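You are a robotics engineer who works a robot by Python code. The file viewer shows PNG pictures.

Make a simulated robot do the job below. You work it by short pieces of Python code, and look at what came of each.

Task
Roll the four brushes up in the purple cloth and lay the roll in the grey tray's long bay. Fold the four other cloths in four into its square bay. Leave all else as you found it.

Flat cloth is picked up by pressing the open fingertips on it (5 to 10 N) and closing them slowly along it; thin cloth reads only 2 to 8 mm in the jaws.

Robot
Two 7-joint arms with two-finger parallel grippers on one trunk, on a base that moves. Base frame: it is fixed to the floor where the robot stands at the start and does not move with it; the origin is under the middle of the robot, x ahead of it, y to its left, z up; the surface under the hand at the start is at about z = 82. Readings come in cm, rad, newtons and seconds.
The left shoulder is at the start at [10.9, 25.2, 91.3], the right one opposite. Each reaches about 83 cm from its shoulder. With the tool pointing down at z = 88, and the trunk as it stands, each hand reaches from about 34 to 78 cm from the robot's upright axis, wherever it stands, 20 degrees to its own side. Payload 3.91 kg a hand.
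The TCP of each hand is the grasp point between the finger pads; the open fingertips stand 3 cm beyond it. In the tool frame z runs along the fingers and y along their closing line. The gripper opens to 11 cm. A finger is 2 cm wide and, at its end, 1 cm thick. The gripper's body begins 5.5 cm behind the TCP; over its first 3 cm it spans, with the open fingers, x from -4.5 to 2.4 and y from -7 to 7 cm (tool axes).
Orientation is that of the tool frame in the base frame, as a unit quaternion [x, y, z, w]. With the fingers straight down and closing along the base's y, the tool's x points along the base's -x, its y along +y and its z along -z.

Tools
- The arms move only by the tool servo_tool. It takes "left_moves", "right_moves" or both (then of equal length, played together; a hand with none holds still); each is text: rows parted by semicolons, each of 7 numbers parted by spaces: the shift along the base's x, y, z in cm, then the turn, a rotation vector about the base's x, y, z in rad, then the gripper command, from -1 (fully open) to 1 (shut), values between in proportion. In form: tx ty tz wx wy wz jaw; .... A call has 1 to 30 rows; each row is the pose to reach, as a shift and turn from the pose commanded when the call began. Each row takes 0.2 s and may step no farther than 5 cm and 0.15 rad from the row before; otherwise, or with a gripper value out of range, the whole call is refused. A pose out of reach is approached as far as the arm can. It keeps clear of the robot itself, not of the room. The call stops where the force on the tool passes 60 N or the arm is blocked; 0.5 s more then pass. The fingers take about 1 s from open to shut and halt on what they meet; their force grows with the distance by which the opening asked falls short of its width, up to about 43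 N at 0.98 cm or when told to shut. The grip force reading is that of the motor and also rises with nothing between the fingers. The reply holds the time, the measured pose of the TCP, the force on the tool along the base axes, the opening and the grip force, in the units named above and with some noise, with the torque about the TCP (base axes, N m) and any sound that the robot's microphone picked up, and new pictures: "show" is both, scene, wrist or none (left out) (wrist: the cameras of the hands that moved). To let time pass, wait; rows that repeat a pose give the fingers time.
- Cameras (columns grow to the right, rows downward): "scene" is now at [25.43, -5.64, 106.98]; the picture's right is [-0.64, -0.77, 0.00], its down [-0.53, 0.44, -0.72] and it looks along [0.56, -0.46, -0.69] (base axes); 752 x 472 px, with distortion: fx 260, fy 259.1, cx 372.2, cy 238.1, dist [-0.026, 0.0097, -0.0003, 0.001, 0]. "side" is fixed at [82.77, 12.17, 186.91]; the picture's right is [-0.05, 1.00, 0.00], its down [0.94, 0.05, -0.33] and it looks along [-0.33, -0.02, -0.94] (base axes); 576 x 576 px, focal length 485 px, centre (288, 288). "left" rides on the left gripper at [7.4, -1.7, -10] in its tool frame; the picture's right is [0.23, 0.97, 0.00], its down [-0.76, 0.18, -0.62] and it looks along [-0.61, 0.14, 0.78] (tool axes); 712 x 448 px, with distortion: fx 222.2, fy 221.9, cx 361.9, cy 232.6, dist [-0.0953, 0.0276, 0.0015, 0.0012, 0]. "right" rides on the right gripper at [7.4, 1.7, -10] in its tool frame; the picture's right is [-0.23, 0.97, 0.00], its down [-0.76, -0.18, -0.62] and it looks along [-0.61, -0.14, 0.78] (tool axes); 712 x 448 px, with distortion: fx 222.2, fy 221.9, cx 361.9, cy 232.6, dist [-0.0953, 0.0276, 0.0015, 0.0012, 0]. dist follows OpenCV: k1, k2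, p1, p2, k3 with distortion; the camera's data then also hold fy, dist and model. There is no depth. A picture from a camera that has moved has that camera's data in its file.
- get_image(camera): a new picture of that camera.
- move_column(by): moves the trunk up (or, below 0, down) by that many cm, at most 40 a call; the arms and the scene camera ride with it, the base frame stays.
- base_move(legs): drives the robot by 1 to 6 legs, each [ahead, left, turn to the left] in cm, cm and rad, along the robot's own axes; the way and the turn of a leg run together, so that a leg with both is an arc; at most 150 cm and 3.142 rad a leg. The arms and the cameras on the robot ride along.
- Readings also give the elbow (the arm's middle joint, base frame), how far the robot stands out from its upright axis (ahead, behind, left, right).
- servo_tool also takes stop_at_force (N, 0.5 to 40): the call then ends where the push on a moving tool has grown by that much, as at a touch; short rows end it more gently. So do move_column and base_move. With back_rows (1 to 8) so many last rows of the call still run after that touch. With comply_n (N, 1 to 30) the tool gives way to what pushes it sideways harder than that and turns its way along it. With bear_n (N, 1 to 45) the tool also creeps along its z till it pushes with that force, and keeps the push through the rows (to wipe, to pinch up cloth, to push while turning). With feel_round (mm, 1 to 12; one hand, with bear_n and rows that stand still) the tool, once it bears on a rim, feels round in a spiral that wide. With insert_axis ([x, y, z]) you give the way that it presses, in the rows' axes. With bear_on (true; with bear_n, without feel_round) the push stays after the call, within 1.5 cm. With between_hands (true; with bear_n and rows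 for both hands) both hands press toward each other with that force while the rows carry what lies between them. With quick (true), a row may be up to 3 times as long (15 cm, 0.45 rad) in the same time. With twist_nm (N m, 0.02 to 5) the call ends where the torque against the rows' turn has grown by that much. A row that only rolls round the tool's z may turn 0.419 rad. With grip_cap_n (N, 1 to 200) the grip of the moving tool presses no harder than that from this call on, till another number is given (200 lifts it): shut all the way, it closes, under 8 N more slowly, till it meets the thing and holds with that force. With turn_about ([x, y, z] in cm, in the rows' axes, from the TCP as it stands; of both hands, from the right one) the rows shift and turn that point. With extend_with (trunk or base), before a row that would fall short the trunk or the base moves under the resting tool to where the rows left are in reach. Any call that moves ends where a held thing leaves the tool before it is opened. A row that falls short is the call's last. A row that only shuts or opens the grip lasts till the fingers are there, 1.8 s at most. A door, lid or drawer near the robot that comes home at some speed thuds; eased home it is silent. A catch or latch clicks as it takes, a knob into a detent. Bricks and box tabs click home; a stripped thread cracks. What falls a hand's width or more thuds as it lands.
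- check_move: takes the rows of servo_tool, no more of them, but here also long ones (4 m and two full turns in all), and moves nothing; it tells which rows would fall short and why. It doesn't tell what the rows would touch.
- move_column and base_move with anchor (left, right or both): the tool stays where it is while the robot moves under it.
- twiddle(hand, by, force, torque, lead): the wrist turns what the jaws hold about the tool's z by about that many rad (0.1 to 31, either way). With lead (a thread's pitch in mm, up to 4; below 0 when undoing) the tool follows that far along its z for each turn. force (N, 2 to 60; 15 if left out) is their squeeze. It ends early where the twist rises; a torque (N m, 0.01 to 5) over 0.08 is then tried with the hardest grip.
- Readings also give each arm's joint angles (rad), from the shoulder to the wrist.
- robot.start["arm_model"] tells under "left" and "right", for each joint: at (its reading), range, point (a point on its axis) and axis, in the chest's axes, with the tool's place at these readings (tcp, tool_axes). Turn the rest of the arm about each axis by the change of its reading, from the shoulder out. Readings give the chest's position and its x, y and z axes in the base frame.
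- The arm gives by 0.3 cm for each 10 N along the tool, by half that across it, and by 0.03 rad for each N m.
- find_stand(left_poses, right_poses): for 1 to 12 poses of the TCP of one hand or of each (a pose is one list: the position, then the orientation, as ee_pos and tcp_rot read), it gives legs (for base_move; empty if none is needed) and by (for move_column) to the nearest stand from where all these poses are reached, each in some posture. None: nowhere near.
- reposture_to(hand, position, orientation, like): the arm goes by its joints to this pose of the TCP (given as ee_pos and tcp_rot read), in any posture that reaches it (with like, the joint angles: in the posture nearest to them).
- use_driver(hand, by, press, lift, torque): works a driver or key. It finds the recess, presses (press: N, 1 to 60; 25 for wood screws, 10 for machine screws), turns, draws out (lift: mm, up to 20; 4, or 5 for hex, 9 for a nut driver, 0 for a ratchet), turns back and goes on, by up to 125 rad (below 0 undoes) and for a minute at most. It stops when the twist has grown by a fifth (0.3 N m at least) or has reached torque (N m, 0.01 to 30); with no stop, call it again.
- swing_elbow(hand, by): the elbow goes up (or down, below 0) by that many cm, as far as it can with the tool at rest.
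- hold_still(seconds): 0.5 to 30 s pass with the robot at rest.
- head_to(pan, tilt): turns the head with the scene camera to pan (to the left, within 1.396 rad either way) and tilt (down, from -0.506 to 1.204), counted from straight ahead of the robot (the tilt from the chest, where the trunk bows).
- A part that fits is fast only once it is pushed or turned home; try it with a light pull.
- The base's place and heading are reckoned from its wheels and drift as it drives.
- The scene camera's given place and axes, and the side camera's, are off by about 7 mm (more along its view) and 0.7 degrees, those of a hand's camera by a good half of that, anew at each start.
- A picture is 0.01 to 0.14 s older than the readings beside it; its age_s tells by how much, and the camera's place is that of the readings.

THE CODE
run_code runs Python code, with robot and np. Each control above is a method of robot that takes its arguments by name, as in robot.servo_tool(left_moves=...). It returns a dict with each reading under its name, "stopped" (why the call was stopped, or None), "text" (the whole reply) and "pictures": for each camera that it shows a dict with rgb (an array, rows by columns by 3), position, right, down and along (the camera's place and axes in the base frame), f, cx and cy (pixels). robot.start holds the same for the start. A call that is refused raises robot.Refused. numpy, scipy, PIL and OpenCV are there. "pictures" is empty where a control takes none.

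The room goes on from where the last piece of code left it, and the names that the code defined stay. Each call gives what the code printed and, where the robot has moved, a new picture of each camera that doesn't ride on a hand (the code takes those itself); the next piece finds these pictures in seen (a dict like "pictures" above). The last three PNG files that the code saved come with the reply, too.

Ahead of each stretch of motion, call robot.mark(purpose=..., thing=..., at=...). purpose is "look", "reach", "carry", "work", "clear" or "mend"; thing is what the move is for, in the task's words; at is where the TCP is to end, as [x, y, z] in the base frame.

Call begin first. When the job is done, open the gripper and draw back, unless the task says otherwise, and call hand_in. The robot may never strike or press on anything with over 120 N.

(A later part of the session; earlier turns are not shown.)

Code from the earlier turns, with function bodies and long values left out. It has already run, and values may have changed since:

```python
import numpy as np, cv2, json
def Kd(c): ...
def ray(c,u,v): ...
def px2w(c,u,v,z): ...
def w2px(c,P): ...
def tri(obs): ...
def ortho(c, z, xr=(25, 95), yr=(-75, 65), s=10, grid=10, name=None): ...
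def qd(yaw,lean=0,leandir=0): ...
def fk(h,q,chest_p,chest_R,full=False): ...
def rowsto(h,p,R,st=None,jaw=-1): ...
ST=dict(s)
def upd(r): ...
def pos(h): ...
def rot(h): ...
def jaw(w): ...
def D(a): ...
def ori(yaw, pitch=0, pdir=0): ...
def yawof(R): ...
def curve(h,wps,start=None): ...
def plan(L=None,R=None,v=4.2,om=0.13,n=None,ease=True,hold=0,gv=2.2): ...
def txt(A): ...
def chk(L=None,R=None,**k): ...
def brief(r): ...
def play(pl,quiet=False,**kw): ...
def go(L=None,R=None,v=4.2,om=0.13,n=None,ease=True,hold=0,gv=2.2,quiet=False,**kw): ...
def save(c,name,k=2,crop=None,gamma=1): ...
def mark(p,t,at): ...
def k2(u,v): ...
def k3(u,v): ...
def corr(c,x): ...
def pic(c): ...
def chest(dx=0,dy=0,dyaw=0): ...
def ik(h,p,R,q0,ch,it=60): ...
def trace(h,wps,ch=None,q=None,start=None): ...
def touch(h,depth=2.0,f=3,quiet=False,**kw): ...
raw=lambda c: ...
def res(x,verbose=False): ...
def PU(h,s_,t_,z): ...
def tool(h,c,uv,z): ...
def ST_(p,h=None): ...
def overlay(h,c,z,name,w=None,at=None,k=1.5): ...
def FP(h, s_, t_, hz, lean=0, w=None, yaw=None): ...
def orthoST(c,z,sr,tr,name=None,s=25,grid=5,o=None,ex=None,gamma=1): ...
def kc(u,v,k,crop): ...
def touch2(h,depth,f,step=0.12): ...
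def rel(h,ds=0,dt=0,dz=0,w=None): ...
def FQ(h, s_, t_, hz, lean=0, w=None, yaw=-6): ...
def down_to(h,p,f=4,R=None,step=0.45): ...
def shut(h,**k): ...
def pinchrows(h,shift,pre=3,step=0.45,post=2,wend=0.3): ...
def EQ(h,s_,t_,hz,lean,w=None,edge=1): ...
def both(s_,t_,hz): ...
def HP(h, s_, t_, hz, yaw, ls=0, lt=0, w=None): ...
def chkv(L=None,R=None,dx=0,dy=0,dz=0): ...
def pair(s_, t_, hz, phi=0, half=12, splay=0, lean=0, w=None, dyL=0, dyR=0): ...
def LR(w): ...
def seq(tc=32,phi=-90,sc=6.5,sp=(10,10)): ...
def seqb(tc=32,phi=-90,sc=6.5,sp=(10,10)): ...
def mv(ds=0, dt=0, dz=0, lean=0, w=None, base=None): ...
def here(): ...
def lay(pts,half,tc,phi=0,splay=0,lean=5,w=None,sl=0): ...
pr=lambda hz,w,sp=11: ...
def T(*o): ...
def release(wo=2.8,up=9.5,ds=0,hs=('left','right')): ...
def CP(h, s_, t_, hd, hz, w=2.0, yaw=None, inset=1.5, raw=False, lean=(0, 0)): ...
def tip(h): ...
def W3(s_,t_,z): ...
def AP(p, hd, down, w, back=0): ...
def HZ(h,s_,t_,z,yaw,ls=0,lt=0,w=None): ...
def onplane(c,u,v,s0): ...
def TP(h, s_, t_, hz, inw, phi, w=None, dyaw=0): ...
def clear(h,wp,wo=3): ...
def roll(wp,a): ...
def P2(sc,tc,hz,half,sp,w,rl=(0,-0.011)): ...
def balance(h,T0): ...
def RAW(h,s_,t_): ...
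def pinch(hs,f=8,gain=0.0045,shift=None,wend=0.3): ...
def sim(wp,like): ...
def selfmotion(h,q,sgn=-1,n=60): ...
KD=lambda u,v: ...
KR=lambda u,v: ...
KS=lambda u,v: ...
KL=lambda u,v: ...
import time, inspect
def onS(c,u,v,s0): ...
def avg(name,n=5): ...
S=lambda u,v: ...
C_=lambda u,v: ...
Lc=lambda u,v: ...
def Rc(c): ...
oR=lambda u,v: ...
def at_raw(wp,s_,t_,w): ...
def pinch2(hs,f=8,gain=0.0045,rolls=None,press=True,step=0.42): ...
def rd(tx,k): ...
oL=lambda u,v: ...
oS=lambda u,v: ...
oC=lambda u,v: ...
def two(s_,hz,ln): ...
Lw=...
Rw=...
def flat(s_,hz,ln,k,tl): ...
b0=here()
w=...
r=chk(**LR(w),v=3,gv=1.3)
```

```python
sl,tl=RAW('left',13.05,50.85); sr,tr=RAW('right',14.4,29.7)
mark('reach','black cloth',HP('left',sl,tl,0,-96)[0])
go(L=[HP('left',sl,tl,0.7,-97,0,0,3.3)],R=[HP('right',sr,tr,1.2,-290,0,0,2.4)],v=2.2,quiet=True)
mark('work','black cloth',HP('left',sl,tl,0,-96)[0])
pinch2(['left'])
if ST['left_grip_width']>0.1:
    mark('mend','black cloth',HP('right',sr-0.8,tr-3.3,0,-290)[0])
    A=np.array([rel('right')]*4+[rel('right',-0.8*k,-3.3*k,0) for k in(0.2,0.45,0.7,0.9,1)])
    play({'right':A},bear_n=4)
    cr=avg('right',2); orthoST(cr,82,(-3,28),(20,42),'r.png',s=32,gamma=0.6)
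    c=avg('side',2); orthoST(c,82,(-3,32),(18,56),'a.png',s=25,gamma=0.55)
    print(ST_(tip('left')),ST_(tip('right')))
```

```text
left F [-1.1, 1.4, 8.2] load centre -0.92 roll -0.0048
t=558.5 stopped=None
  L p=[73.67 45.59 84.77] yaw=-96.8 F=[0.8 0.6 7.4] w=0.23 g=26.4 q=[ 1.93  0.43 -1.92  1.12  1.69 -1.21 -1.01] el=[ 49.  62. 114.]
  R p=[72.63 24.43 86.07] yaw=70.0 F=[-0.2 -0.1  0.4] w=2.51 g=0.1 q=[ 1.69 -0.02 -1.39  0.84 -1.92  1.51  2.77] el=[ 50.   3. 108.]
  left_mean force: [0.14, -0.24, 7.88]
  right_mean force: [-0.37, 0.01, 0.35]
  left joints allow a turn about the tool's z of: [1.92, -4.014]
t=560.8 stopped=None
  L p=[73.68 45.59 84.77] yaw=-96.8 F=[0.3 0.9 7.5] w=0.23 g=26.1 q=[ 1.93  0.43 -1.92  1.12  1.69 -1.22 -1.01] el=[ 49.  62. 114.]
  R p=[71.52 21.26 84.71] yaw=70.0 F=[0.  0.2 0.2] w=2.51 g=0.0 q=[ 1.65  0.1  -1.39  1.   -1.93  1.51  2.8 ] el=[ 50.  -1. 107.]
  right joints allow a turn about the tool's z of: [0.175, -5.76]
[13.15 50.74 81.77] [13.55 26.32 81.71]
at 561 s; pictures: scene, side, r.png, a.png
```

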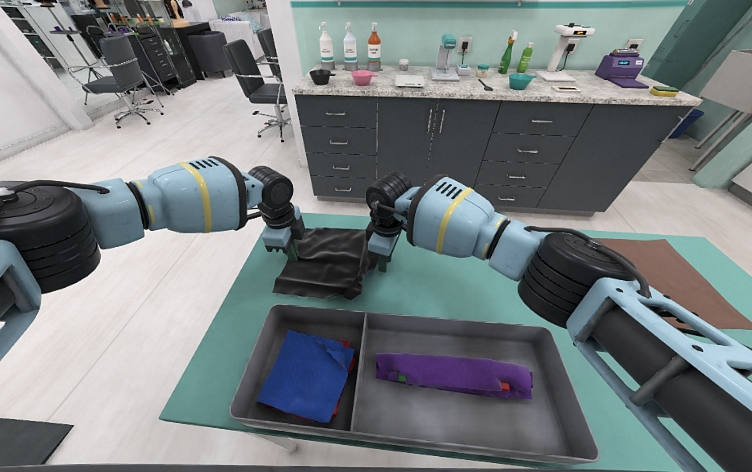

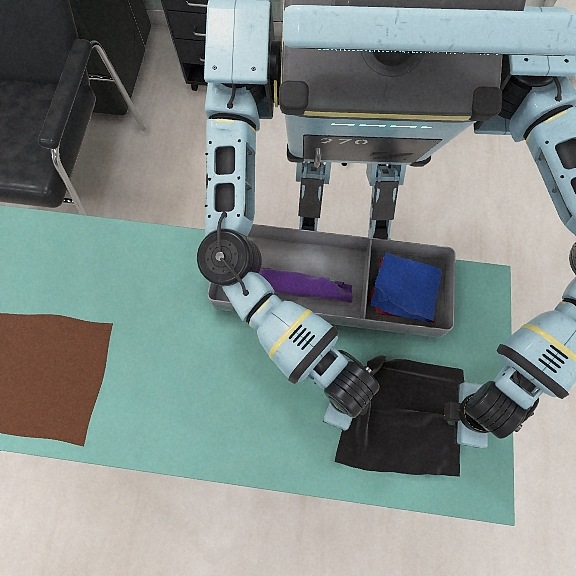

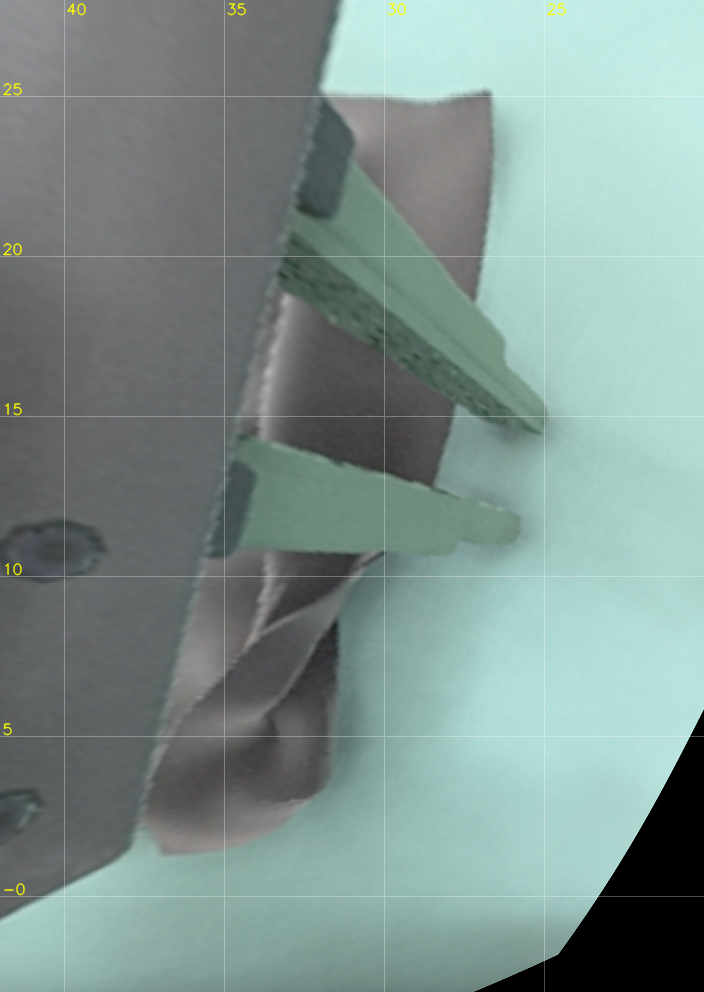

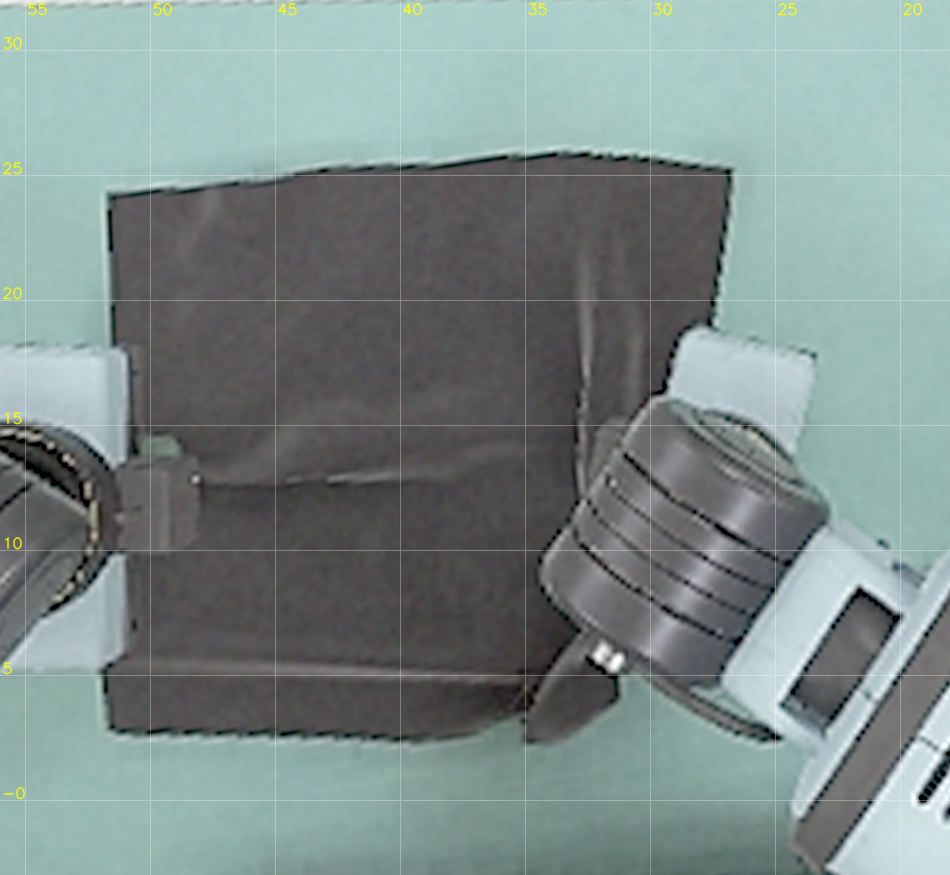

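```python
p1=RAW('right',13.8,27.2); p2=RAW('right',14.6,29.5)
mark('mend','black cloth',HP('right',*p2,0,-288)[0])
go(R=[HP('right',*p1,1.5,-289,0,0,2.0),HP('right',*p2,1.5,-288,0,0,1.8),HP('right',*p2,0.35,-288,0,0,1.8)],v=1.8,quiet=True)
play({'right':np.array([rel('right')]*3)},bear_n=6,quiet=True); print(ST['right_wrist_force'])
if ST['right_wrist_force'][2]>2.5:
    A=np.array([rel('right',0.7*k,-3.4*k,0) for k in(0.12,0.3,0.5,0.7,0.88,1)])
    play({'right':A},bear_n=5)
cr=avg('right',2); orthoST(cr,82,(-3,28),(20,42),'r.png',s=32,gamma=0.6)
save(cr,'b.png',1.5,gamma=0.6)
c=avg('side',2); orthoST(c,82,(-3,32),(18,56),'a.png',s=25,gamma=0.55)
print(ST_(tip('left')),ST_(tip('right')))
```

```text
[-0.4, -1.0, 5.7]
t=564.6 stopped=None
  L p=[73.66 45.58 84.77] yaw=-96.8 F=[1.2 0.4 7. ] w=0.23 g=26.7 q=[ 1.93  0.43 -1.92  1.12  1.69 -1.21 -1.01] el=[ 49.  62. 114.]
  R p=[73.27 21.11 84.84] yaw=71.9 F=[-0.3  2.5  4.8] w=1.82 g=0.5 q=[ 1.67  0.05 -1.39  0.87 -1.92  1.49  2.69] el=[ 50.   1. 107.]
  right joints allow a turn about the tool's z of: [0.349, -5.585]
[13.14 50.73 81.77] [15.31 26.36 81.84]
at 565 s; pictures: scene, side, r.png, b.png, a.png
```

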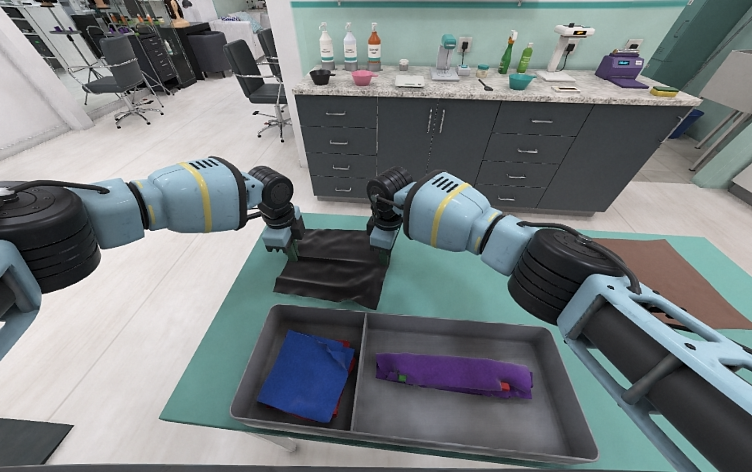

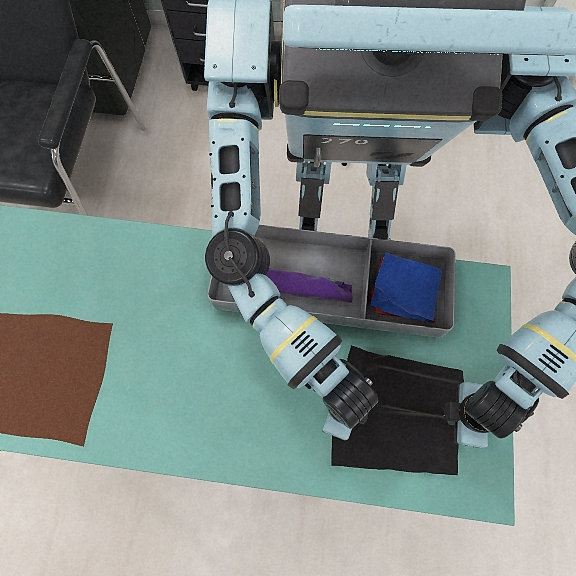

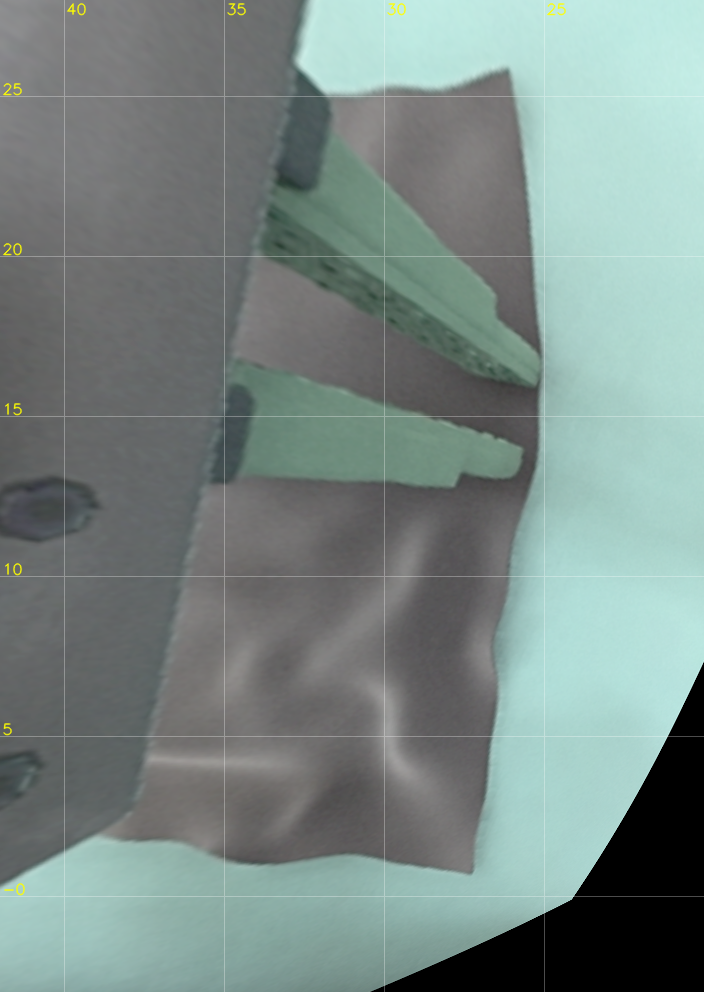

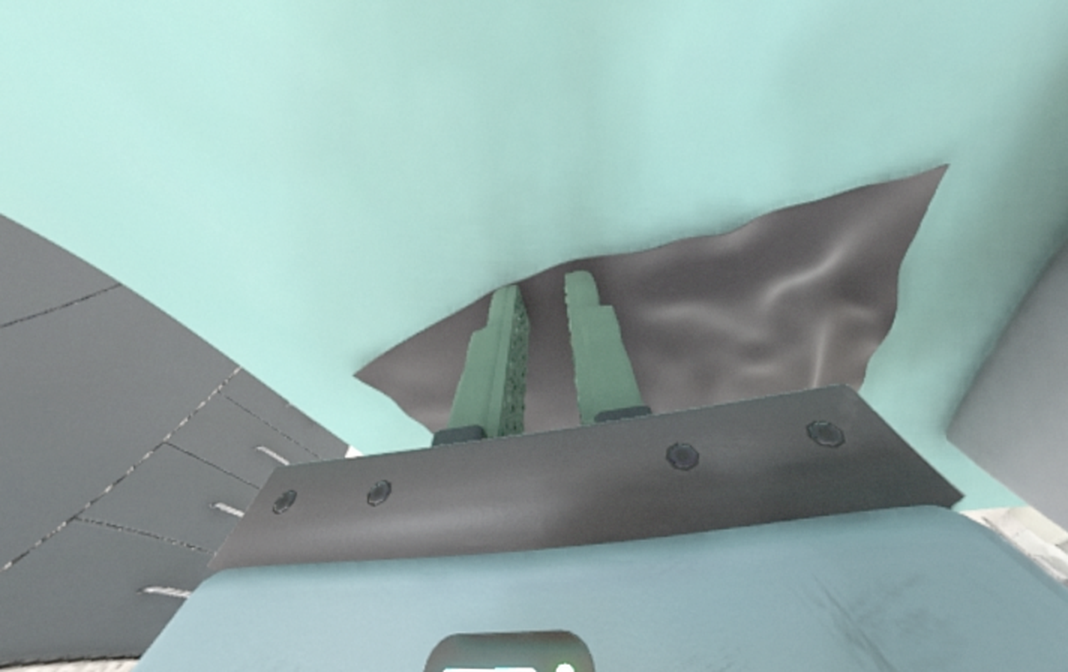

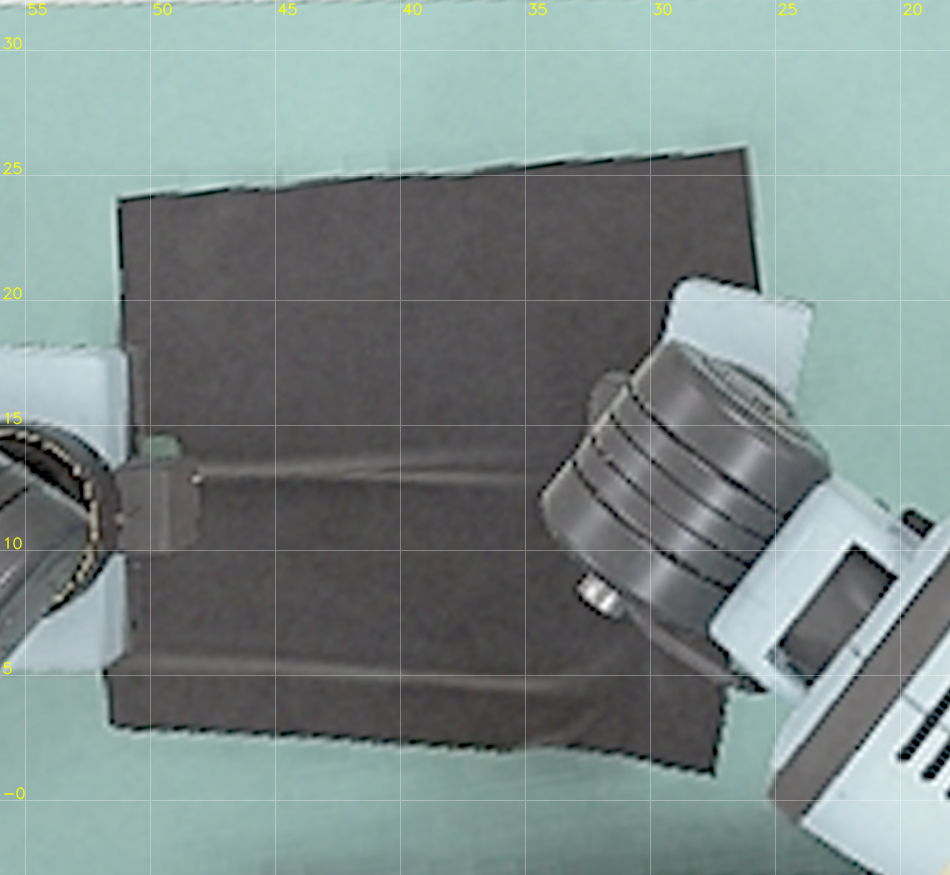

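```python
p1=RAW('right',15.2,26.4); p2=RAW('right',13.5,26.85)
mark('reach','black cloth',HP('right',*p2,0,-283)[0])
go(R=[HP('right',*p1,1.3,-287,0,0,2.2),HP('right',*p2,1.5,-283,0,0,3.3),HP('right',*p2,0.5,-283,0,0,3.3)],v=1.8,quiet=True)
mark('work','black cloth',HP('right',*p2,0,-283)[0])
pinch2(['right'])
cr=pic('right'); save(cr,'b.png',1.5,gamma=0.6)
print(ST_(tip('left'),'left'),ST_(tip('right'),'right'))
```

```text
right F [-1.5, -0.9, 9.9] load centre 2.05 roll 0.0107
t=574.7 stopped=None
  L p=[73.65 45.58 84.77] yaw=-96.8 F=[1.  0.7 6.4] w=0.23 g=27.0 q=[ 1.93  0.43 -1.92  1.12  1.69 -1.21 -1.01] el=[ 49.  62. 114.]
  R p=[71.56 21.62 84.8 ] yaw=76.8 F=[-1.6  0.4  7.5] w=0.23 g=22.9 q=[ 1.66  0.08 -1.4   0.97 -1.91  1.51  2.67] el=[ 50.  -0. 107.]
  left_mean force: [0.99, 0.71, 6.68]
  right_mean force: [-0.83, -0.49, 7.76]
  right joints allow a turn about the tool's z of: [0.349, -5.585]
[13.23 49.93 81.77] [13.85 26.93 81.8 ]
at 575 s; pictures: scene, side, b.png
```

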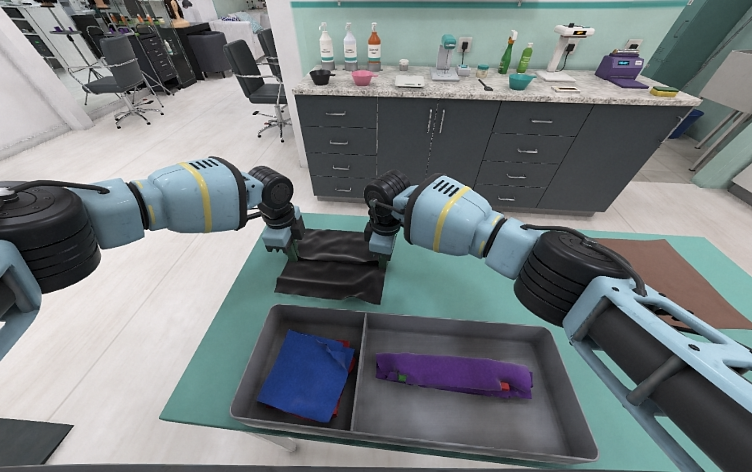

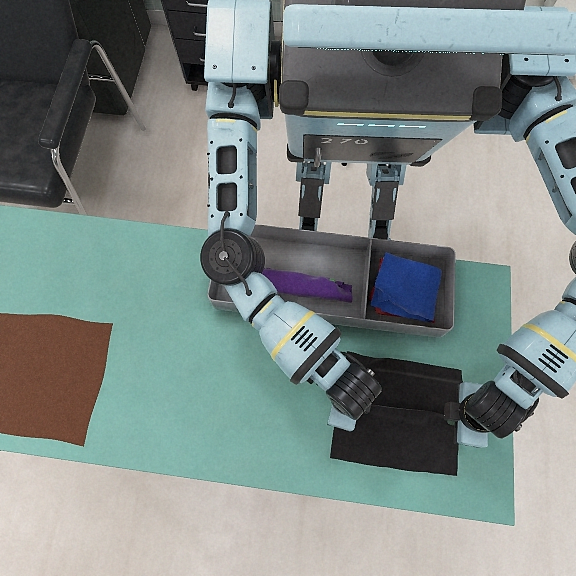

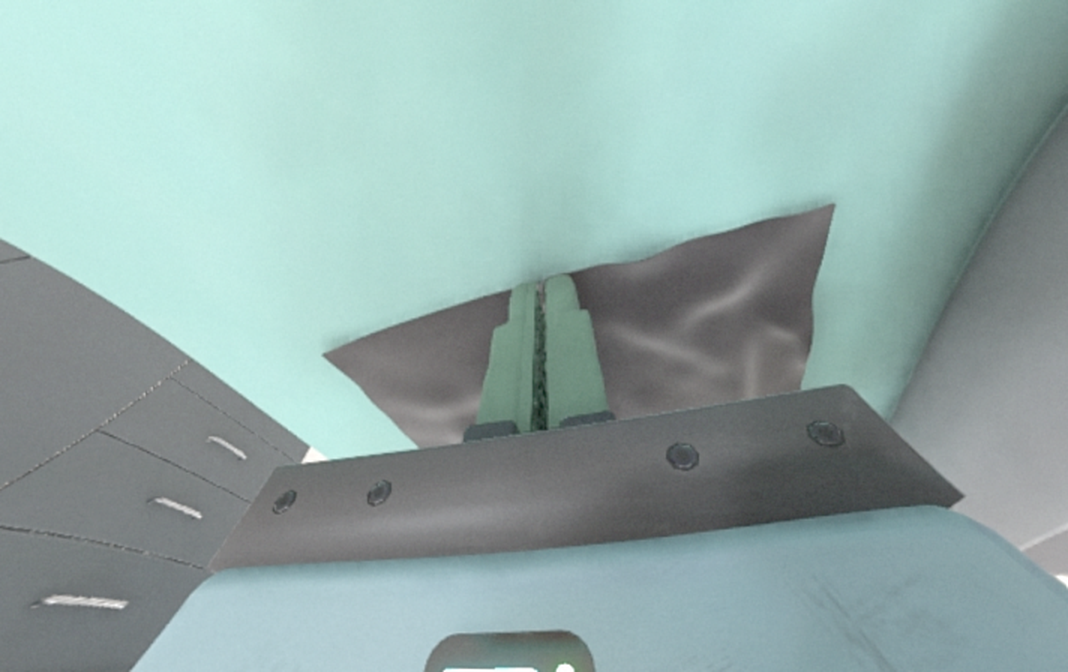

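```python
def P180(s_,tc,hz,half,ln=5,w=None): return pair(s_,tc,hz,0,half,0,ln,w,dyR=-180)
w=[P180(13.7,38.4,4,11.45,1),P180(15,38.3,11,11.35,4),P180(16.8,38.2,14.3,11.35,6)]
wl=[P180(s_,38.1,z,11.35,5) for s_,z in[(16.8,11.9),(14,9.9),(9.6,6.0),(6.2,3.0),(4.3,1.0)]]
r=chk(**LR(w+wl),v=3)
if 'every row' in r['text']:
    mark('work','black cloth',w[-1][0][0])
    go(**LR(w),v=3)
    cs=avg('scene',3); cl=pic('left'); cr=pic('right')
    save(cs,'s.png',6,(270,190,430,310),gamma=0.45)
    save(cr,'r.png',4,(250,80,480,260),gamma=0.6);save(cl,'l.png',4,(250,80,480,260),gamma=0.6)
```

```text
13 rows: every row is in reach
t=576.6 stopped=None
  L p=[76.85 44.89 98.56] yaw=-96.1 F=[-0.1  0.2 -0.5] w=0.23 g=26.4 q=[ 2.12  0.44 -1.83  1.13  1.72 -1.37 -1.  ] el=[ 49.  62. 121.]
  R p=[74.14 21.24 98.72] yaw=84.1 F=[-0.7  0.2  0.2] w=0.23 g=23.3 q=[ 1.87  0.12 -1.33  1.06 -1.87  1.66  2.59] el=[ 51.  -1. 114.]
  left joints allow a turn about the tool's z of: [1.92, -4.014]
  right joints allow a turn about the tool's z of: [0.349, -5.585]
at 577 s; pictures: scene, side, s.png, r.png, l.png
```

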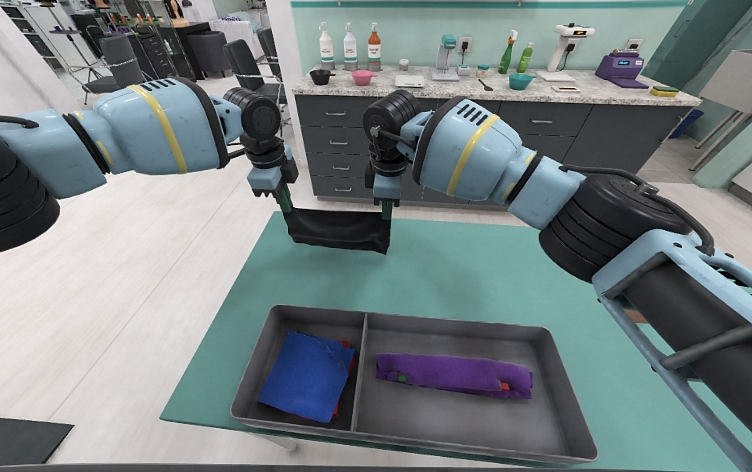

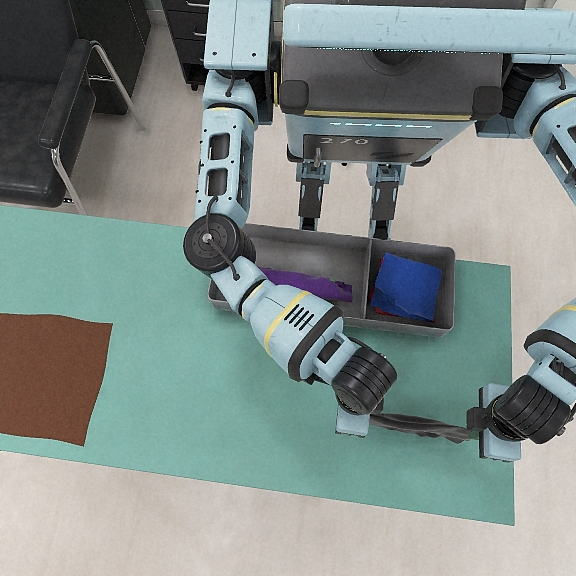

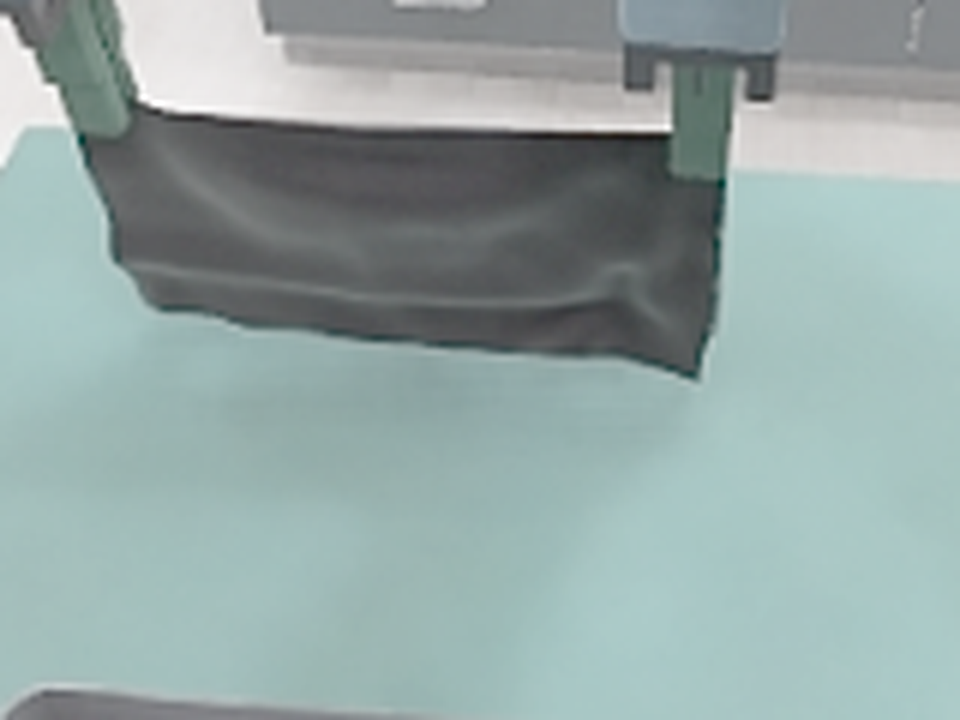

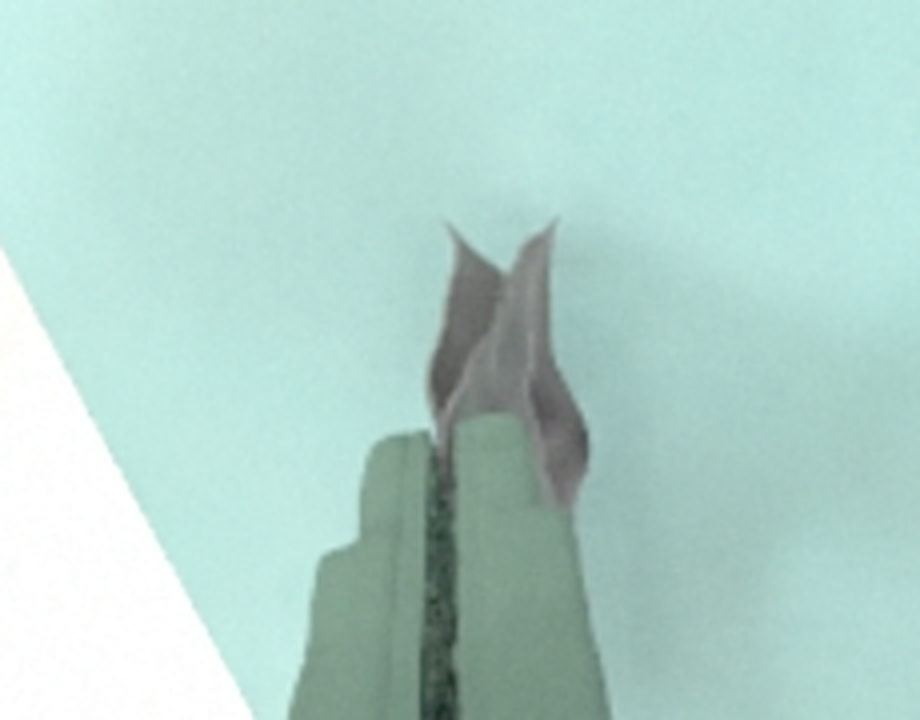

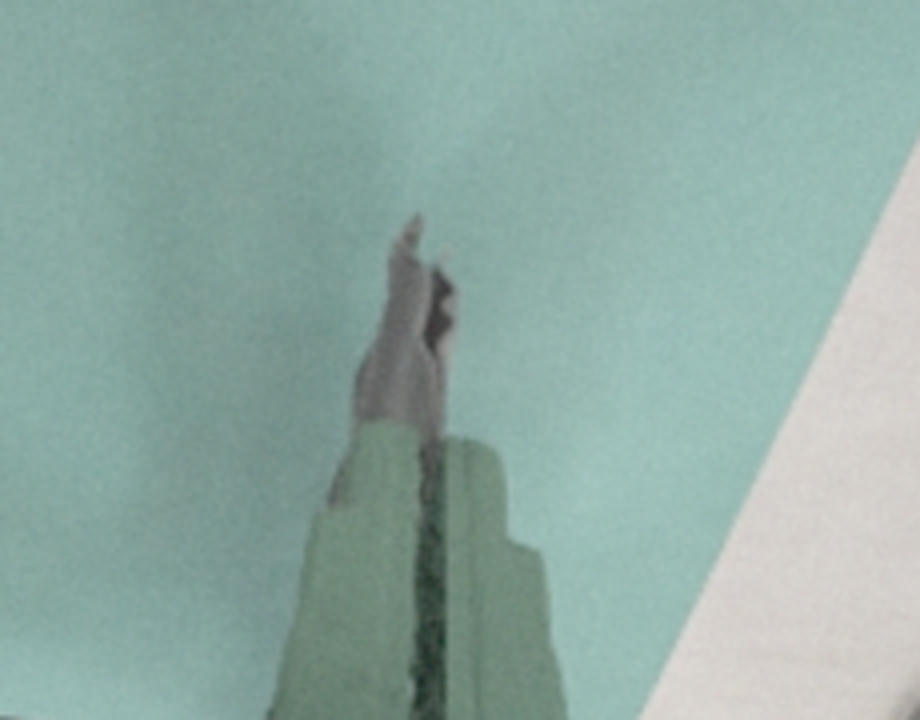

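```python
print([(float(clear('left',a)),float(clear('right',b))) for a,b in wl[-2:]])
mark('work','black cloth',wl[-1][0][0])
go(**LR(wl),v=2)
c=avg('side',3); cl=avg('left',2); cr=avg('right',2)
orthoST(c,82,(-3,22),(20,56),'a.png',s=28,gamma=0.55)
save(cr,'r.png',4,(180,120,440,290),gamma=0.6);save(cl,'l.png',4,(300,120,560,290),gamma=0.55)
```

```text
[(4.11, 4.26), (1.91, 2.06)]
t=579.3 stopped=None
  L p=[64.47 46.07 85.6 ] yaw=-96.2 F=[-0.1  0.2  0.3] w=0.23 g=26.3 q=[ 2.01  0.68 -1.99  1.71  1.46 -1.12 -0.62] el=[ 46.  69. 117.]
  R p=[61.76 22.42 85.72] yaw=84.1 F=[-0.3 -0.1  0.5] w=0.23 g=23.5 q=[ 1.6   0.27 -1.45  1.58 -2.02  1.58  2.96] el=[ 49.  -6. 105.]
  left joints allow a turn about the tool's z of: [2.269, -3.665]
  right joints allow a turn about the tool's z of: [0.349, -5.934]
at 579 s; pictures: scene, side, a.png, r.png, l.png
```

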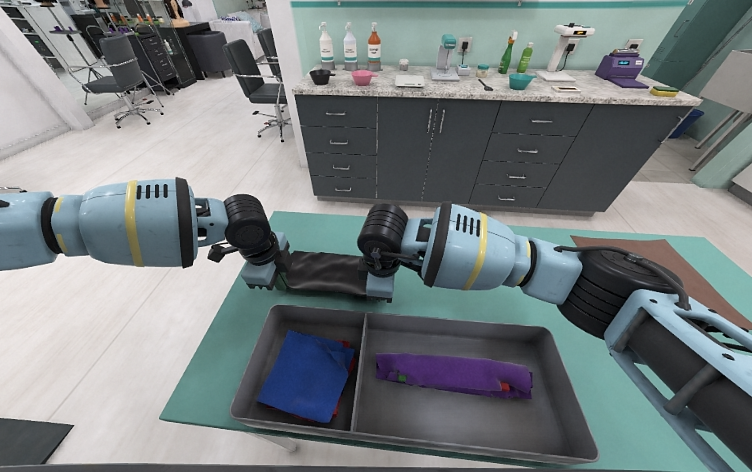

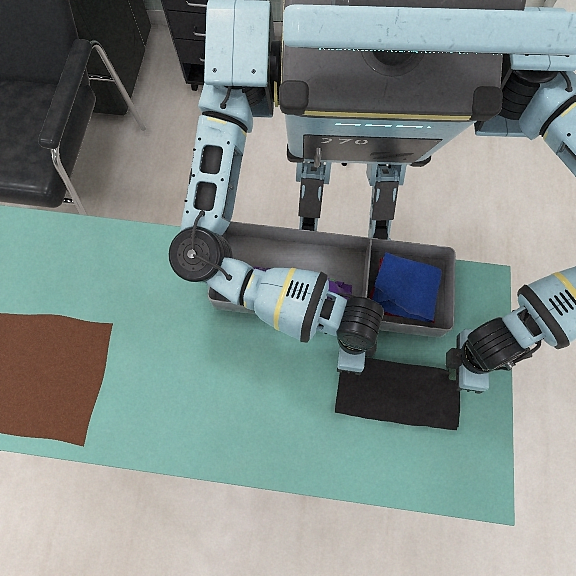

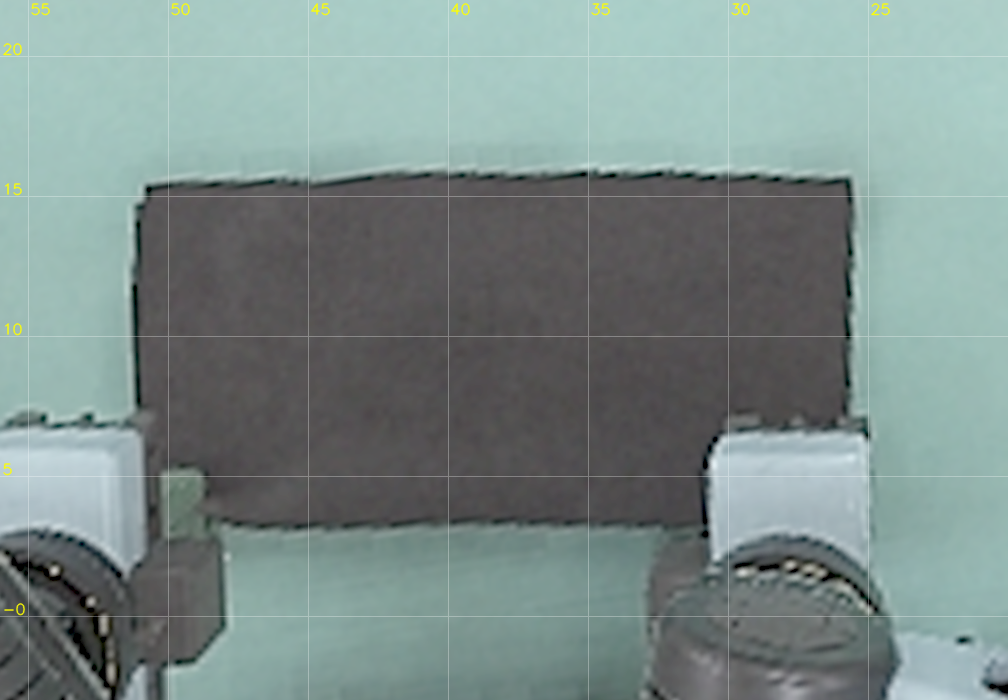

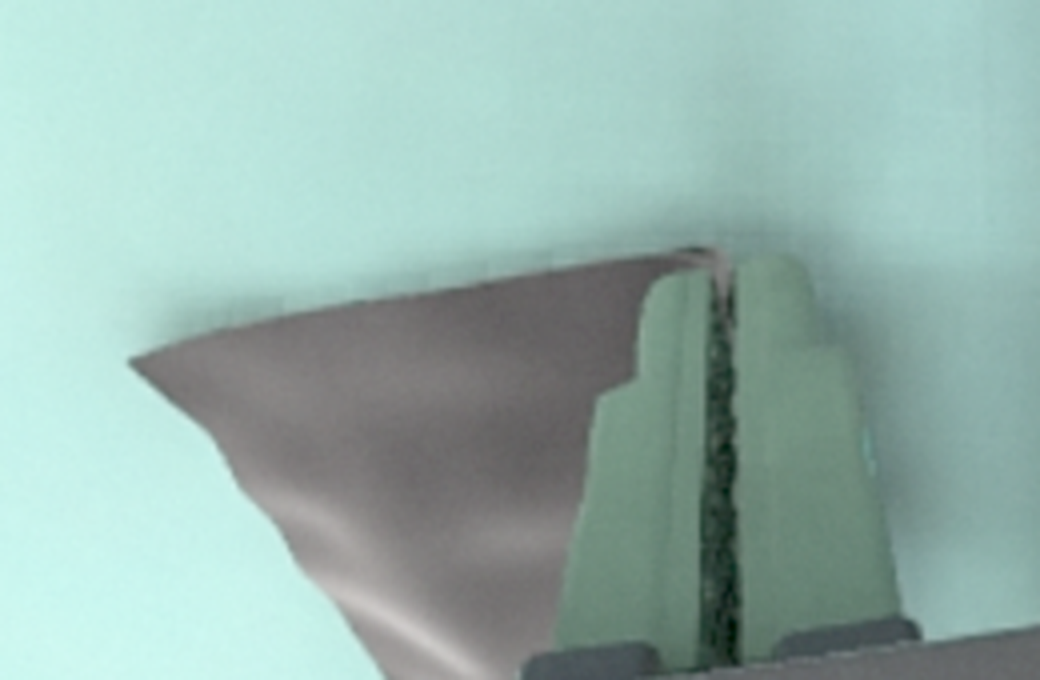

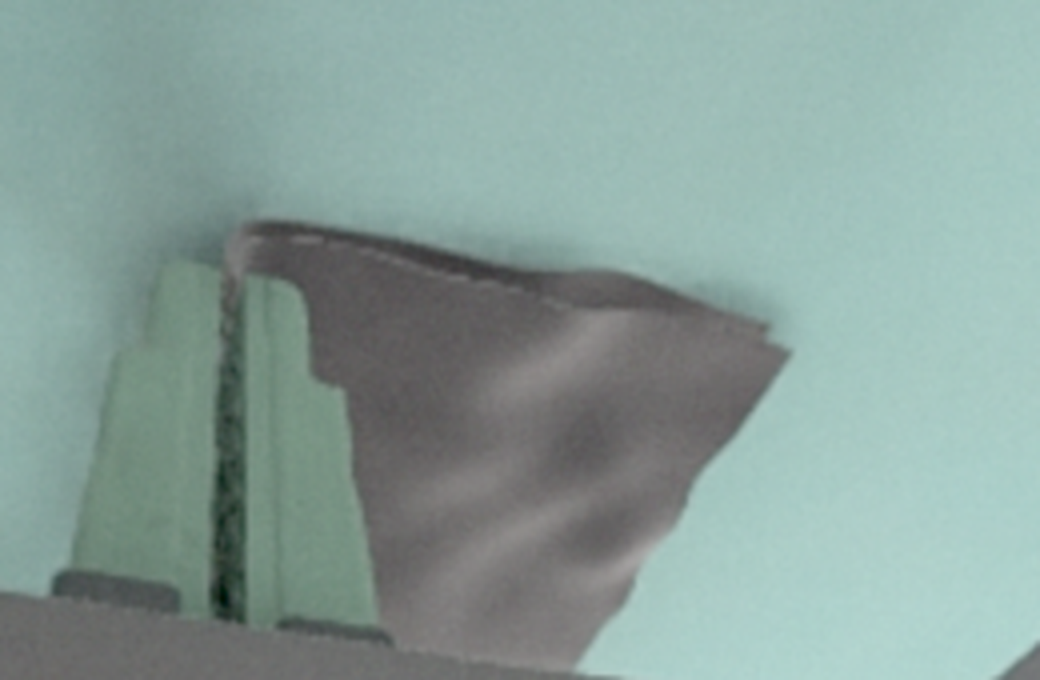

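```python
b0=here(); sp=(12,12)
w=[mv(0,0,0,0,1.4,b0),mv(-0.4,0,0.1,0,1.4,b0),mv(-2.0,0,0.6,0,1.4,b0),mv(-1.6,0,3.2,0,2.2,b0),pair(6.5,38.2,7,-14,10.6,(3,3),3,3.6,dyR=-155),pair(8.6,38.3,7,-50,8.0,(9,9),0,5.5,dyR=-80),P2(8.8,38.3,2.6,4.05,sp,6.0)]
wd=P2(8.8,38.3,0,3.9,sp,6.0)
print([(float(clear('left',a,1.4)),float(clear('right',b,1.4))) for a,b in w+[wd]])
r=chk(**LR(w+[wd]),v=3.0,gv=1.3)
if 'every row' in r['text']:
    mark('reach','black cloth',wd[0][0])
    go(**LR(w[:4]),v=1.3,gv=1.3,quiet=True,ease=False)
    go(**LR(w[4:]),v=3.5,gv=1.5)
    cl=avg('left',3); cr=avg('right',3); c=pic('side')
    orthoST(cl,82,(-2,20),(22,55),'l.png',s=32,gamma=0.55); orthoST(cr,82,(-2,20),(22,55),'r.png',s=32,gamma=0.6)
    save(cl,'a.png',1.5,gamma=0.55)
    print(ST_(tip('left')),ST_(tip('right')))
```

```text
[(1.89, 1.98), (1.99, 2.08), (2.32, 2.26), (2.92, 2.88), (9.3, 4.77), (15.08, 3.52), (13.91, 3.44), (13.07, 1.63)]
19 rows: every row is in reach
t=584.4 stopped=None
  L p=[72.62 33.93 87.18] yaw=173.9 F=[0.2 0.3 0.5] w=5.93 g=0.1 q=[ 1.87  0.07 -1.78  0.74  1.77 -1.52 -2.6 ] el=[ 51.  50. 113.]
  R p=[63.09 33.99 87.36] yaw=174.0 F=[-0.7 -0.2  0.7] w=5.93 g=0.1 q=[ 1.74 -0.07 -1.6   1.28 -2.01  1.49  1.49] el=[ 50.   5. 109.]
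  left joints allow a turn about the tool's z of: [0.349, -5.76]
  right joints allow a turn about the tool's z of: [1.92, -4.538]
[12.7  39.04 84.24] [ 4.46 38.06 84.43]
at 584 s; pictures: scene, side, l.png, r.png, a.png
```

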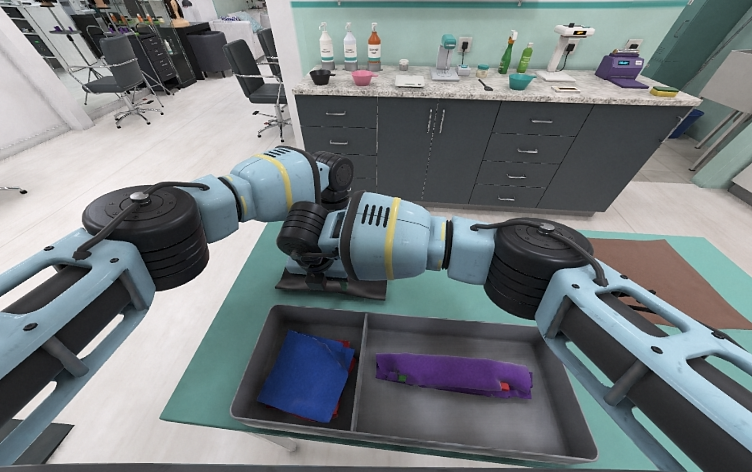

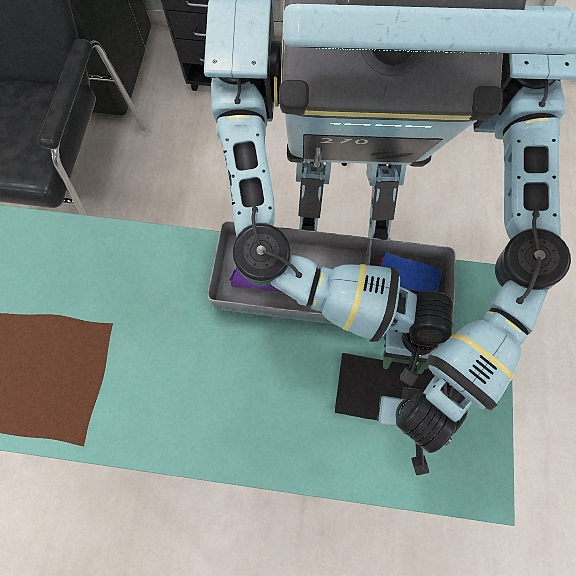

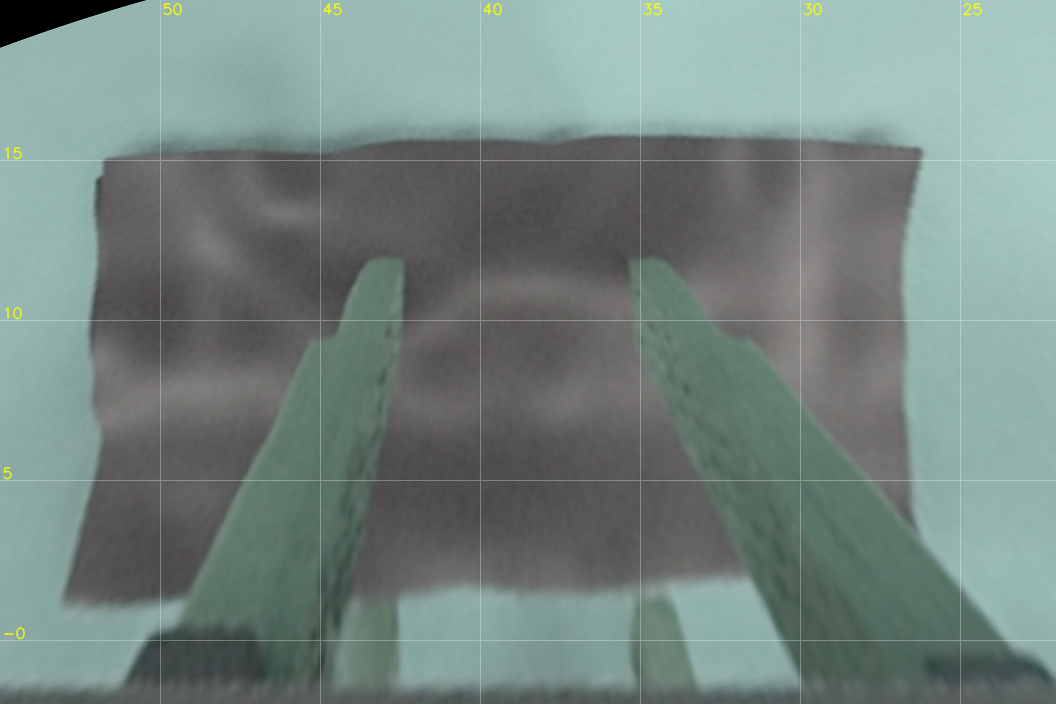

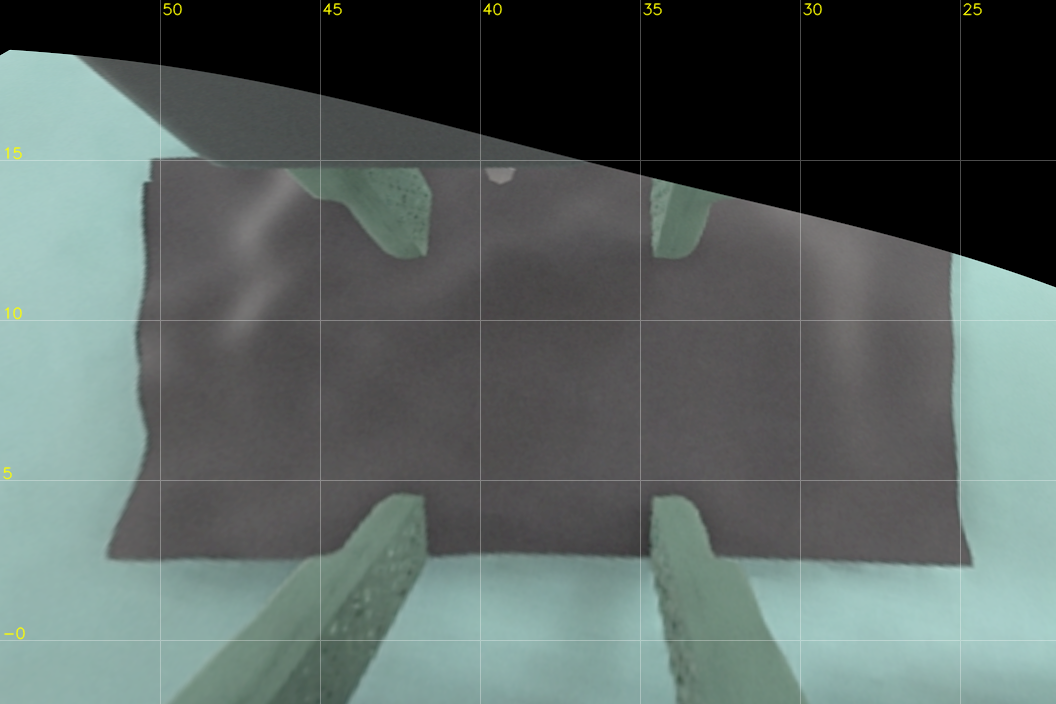

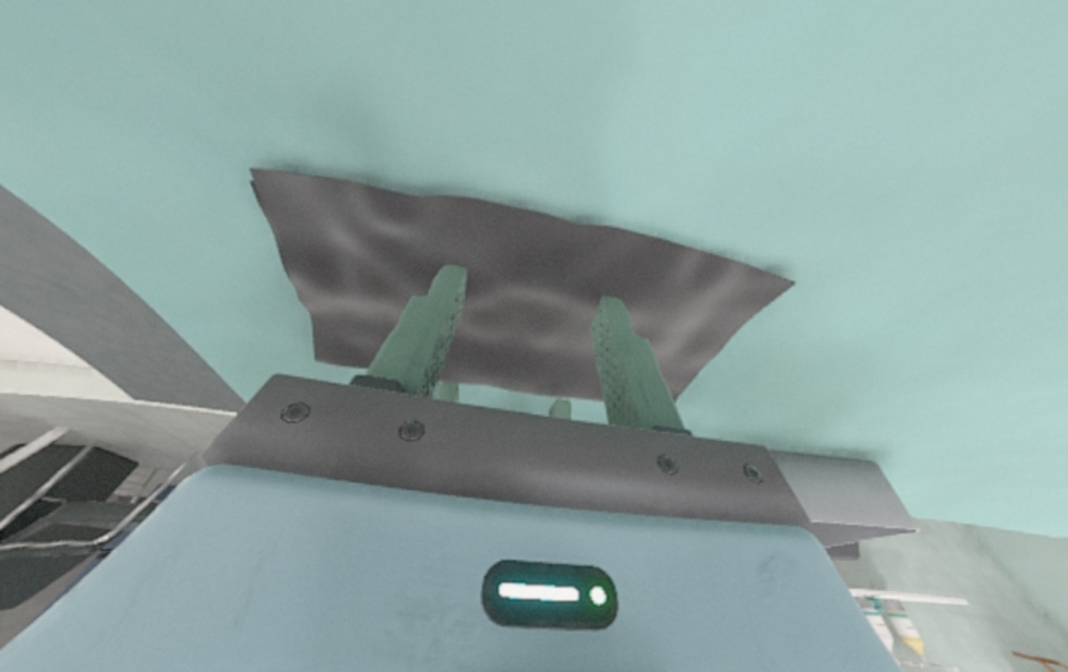

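```python
a,b=P2(8.8,38.3,0.6,4.05,sp,6.0,rl=(-0.005,-0.019))
a=at_raw(a,12.8,39.3,6.0); b=at_raw(b,4.85,37.85,6.0)
r=chk(L=[a],R=[b],v=2)
mark('reach','black cloth',a[0])
go(L=[a],R=[b],v=2,quiet=True)
mark('work','black cloth',a[0])
pinch2(['left','right'],f=8.5,step=0.5)
cl=avg('left',2); cr=avg('right',2)
orthoST(cl,82,(-2,20),(22,55),'l.png',s=32,gamma=0.55); orthoST(cr,82,(-2,20),(22,55),'r.png',s=32,gamma=0.6)
save(cl,'a.png',7,(300,130,430,260),gamma=0.5)
print(ST_(tip('left'),'left'),ST_(tip('right'),'right'))
```

```text
2 rows: every row is in reach
left F [2.5, 0.7, 9.0] load centre -2.39 roll -0.0077
right F [-2.1, -1.2, 8.2] load centre -0.74 roll -0.0024
t=619.4 stopped=None
  L p=[72.7  34.15 84.97] yaw=174.2 F=[-0.9 -0.4  9. ] w=0.42 g=25.5 q=[ 1.83  0.05 -1.78  0.68  1.75 -1.49 -2.62] el=[ 51.  49. 111.]
  R p=[63.56 33.78 84.96] yaw=174.4 F=[-0.2  0.7  9.4] w=0.42 g=27.6 q=[ 1.7  -0.08 -1.62  1.23 -2.04  1.44  1.46] el=[ 50.   5. 108.]
  left_mean force: [0.31, 0.71, 8.66]
  right_mean force: [-0.8, -0.07, 8.47]
  left joints allow a turn about the tool's z of: [0.349, -5.585]
  right joints allow a turn about the tool's z of: [1.92, -4.538]
[12.87 38.46 82.03] [ 5.31 38.16 82.03]
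at 619 s; pictures: scene, side, l.png, r.png, a.png
```

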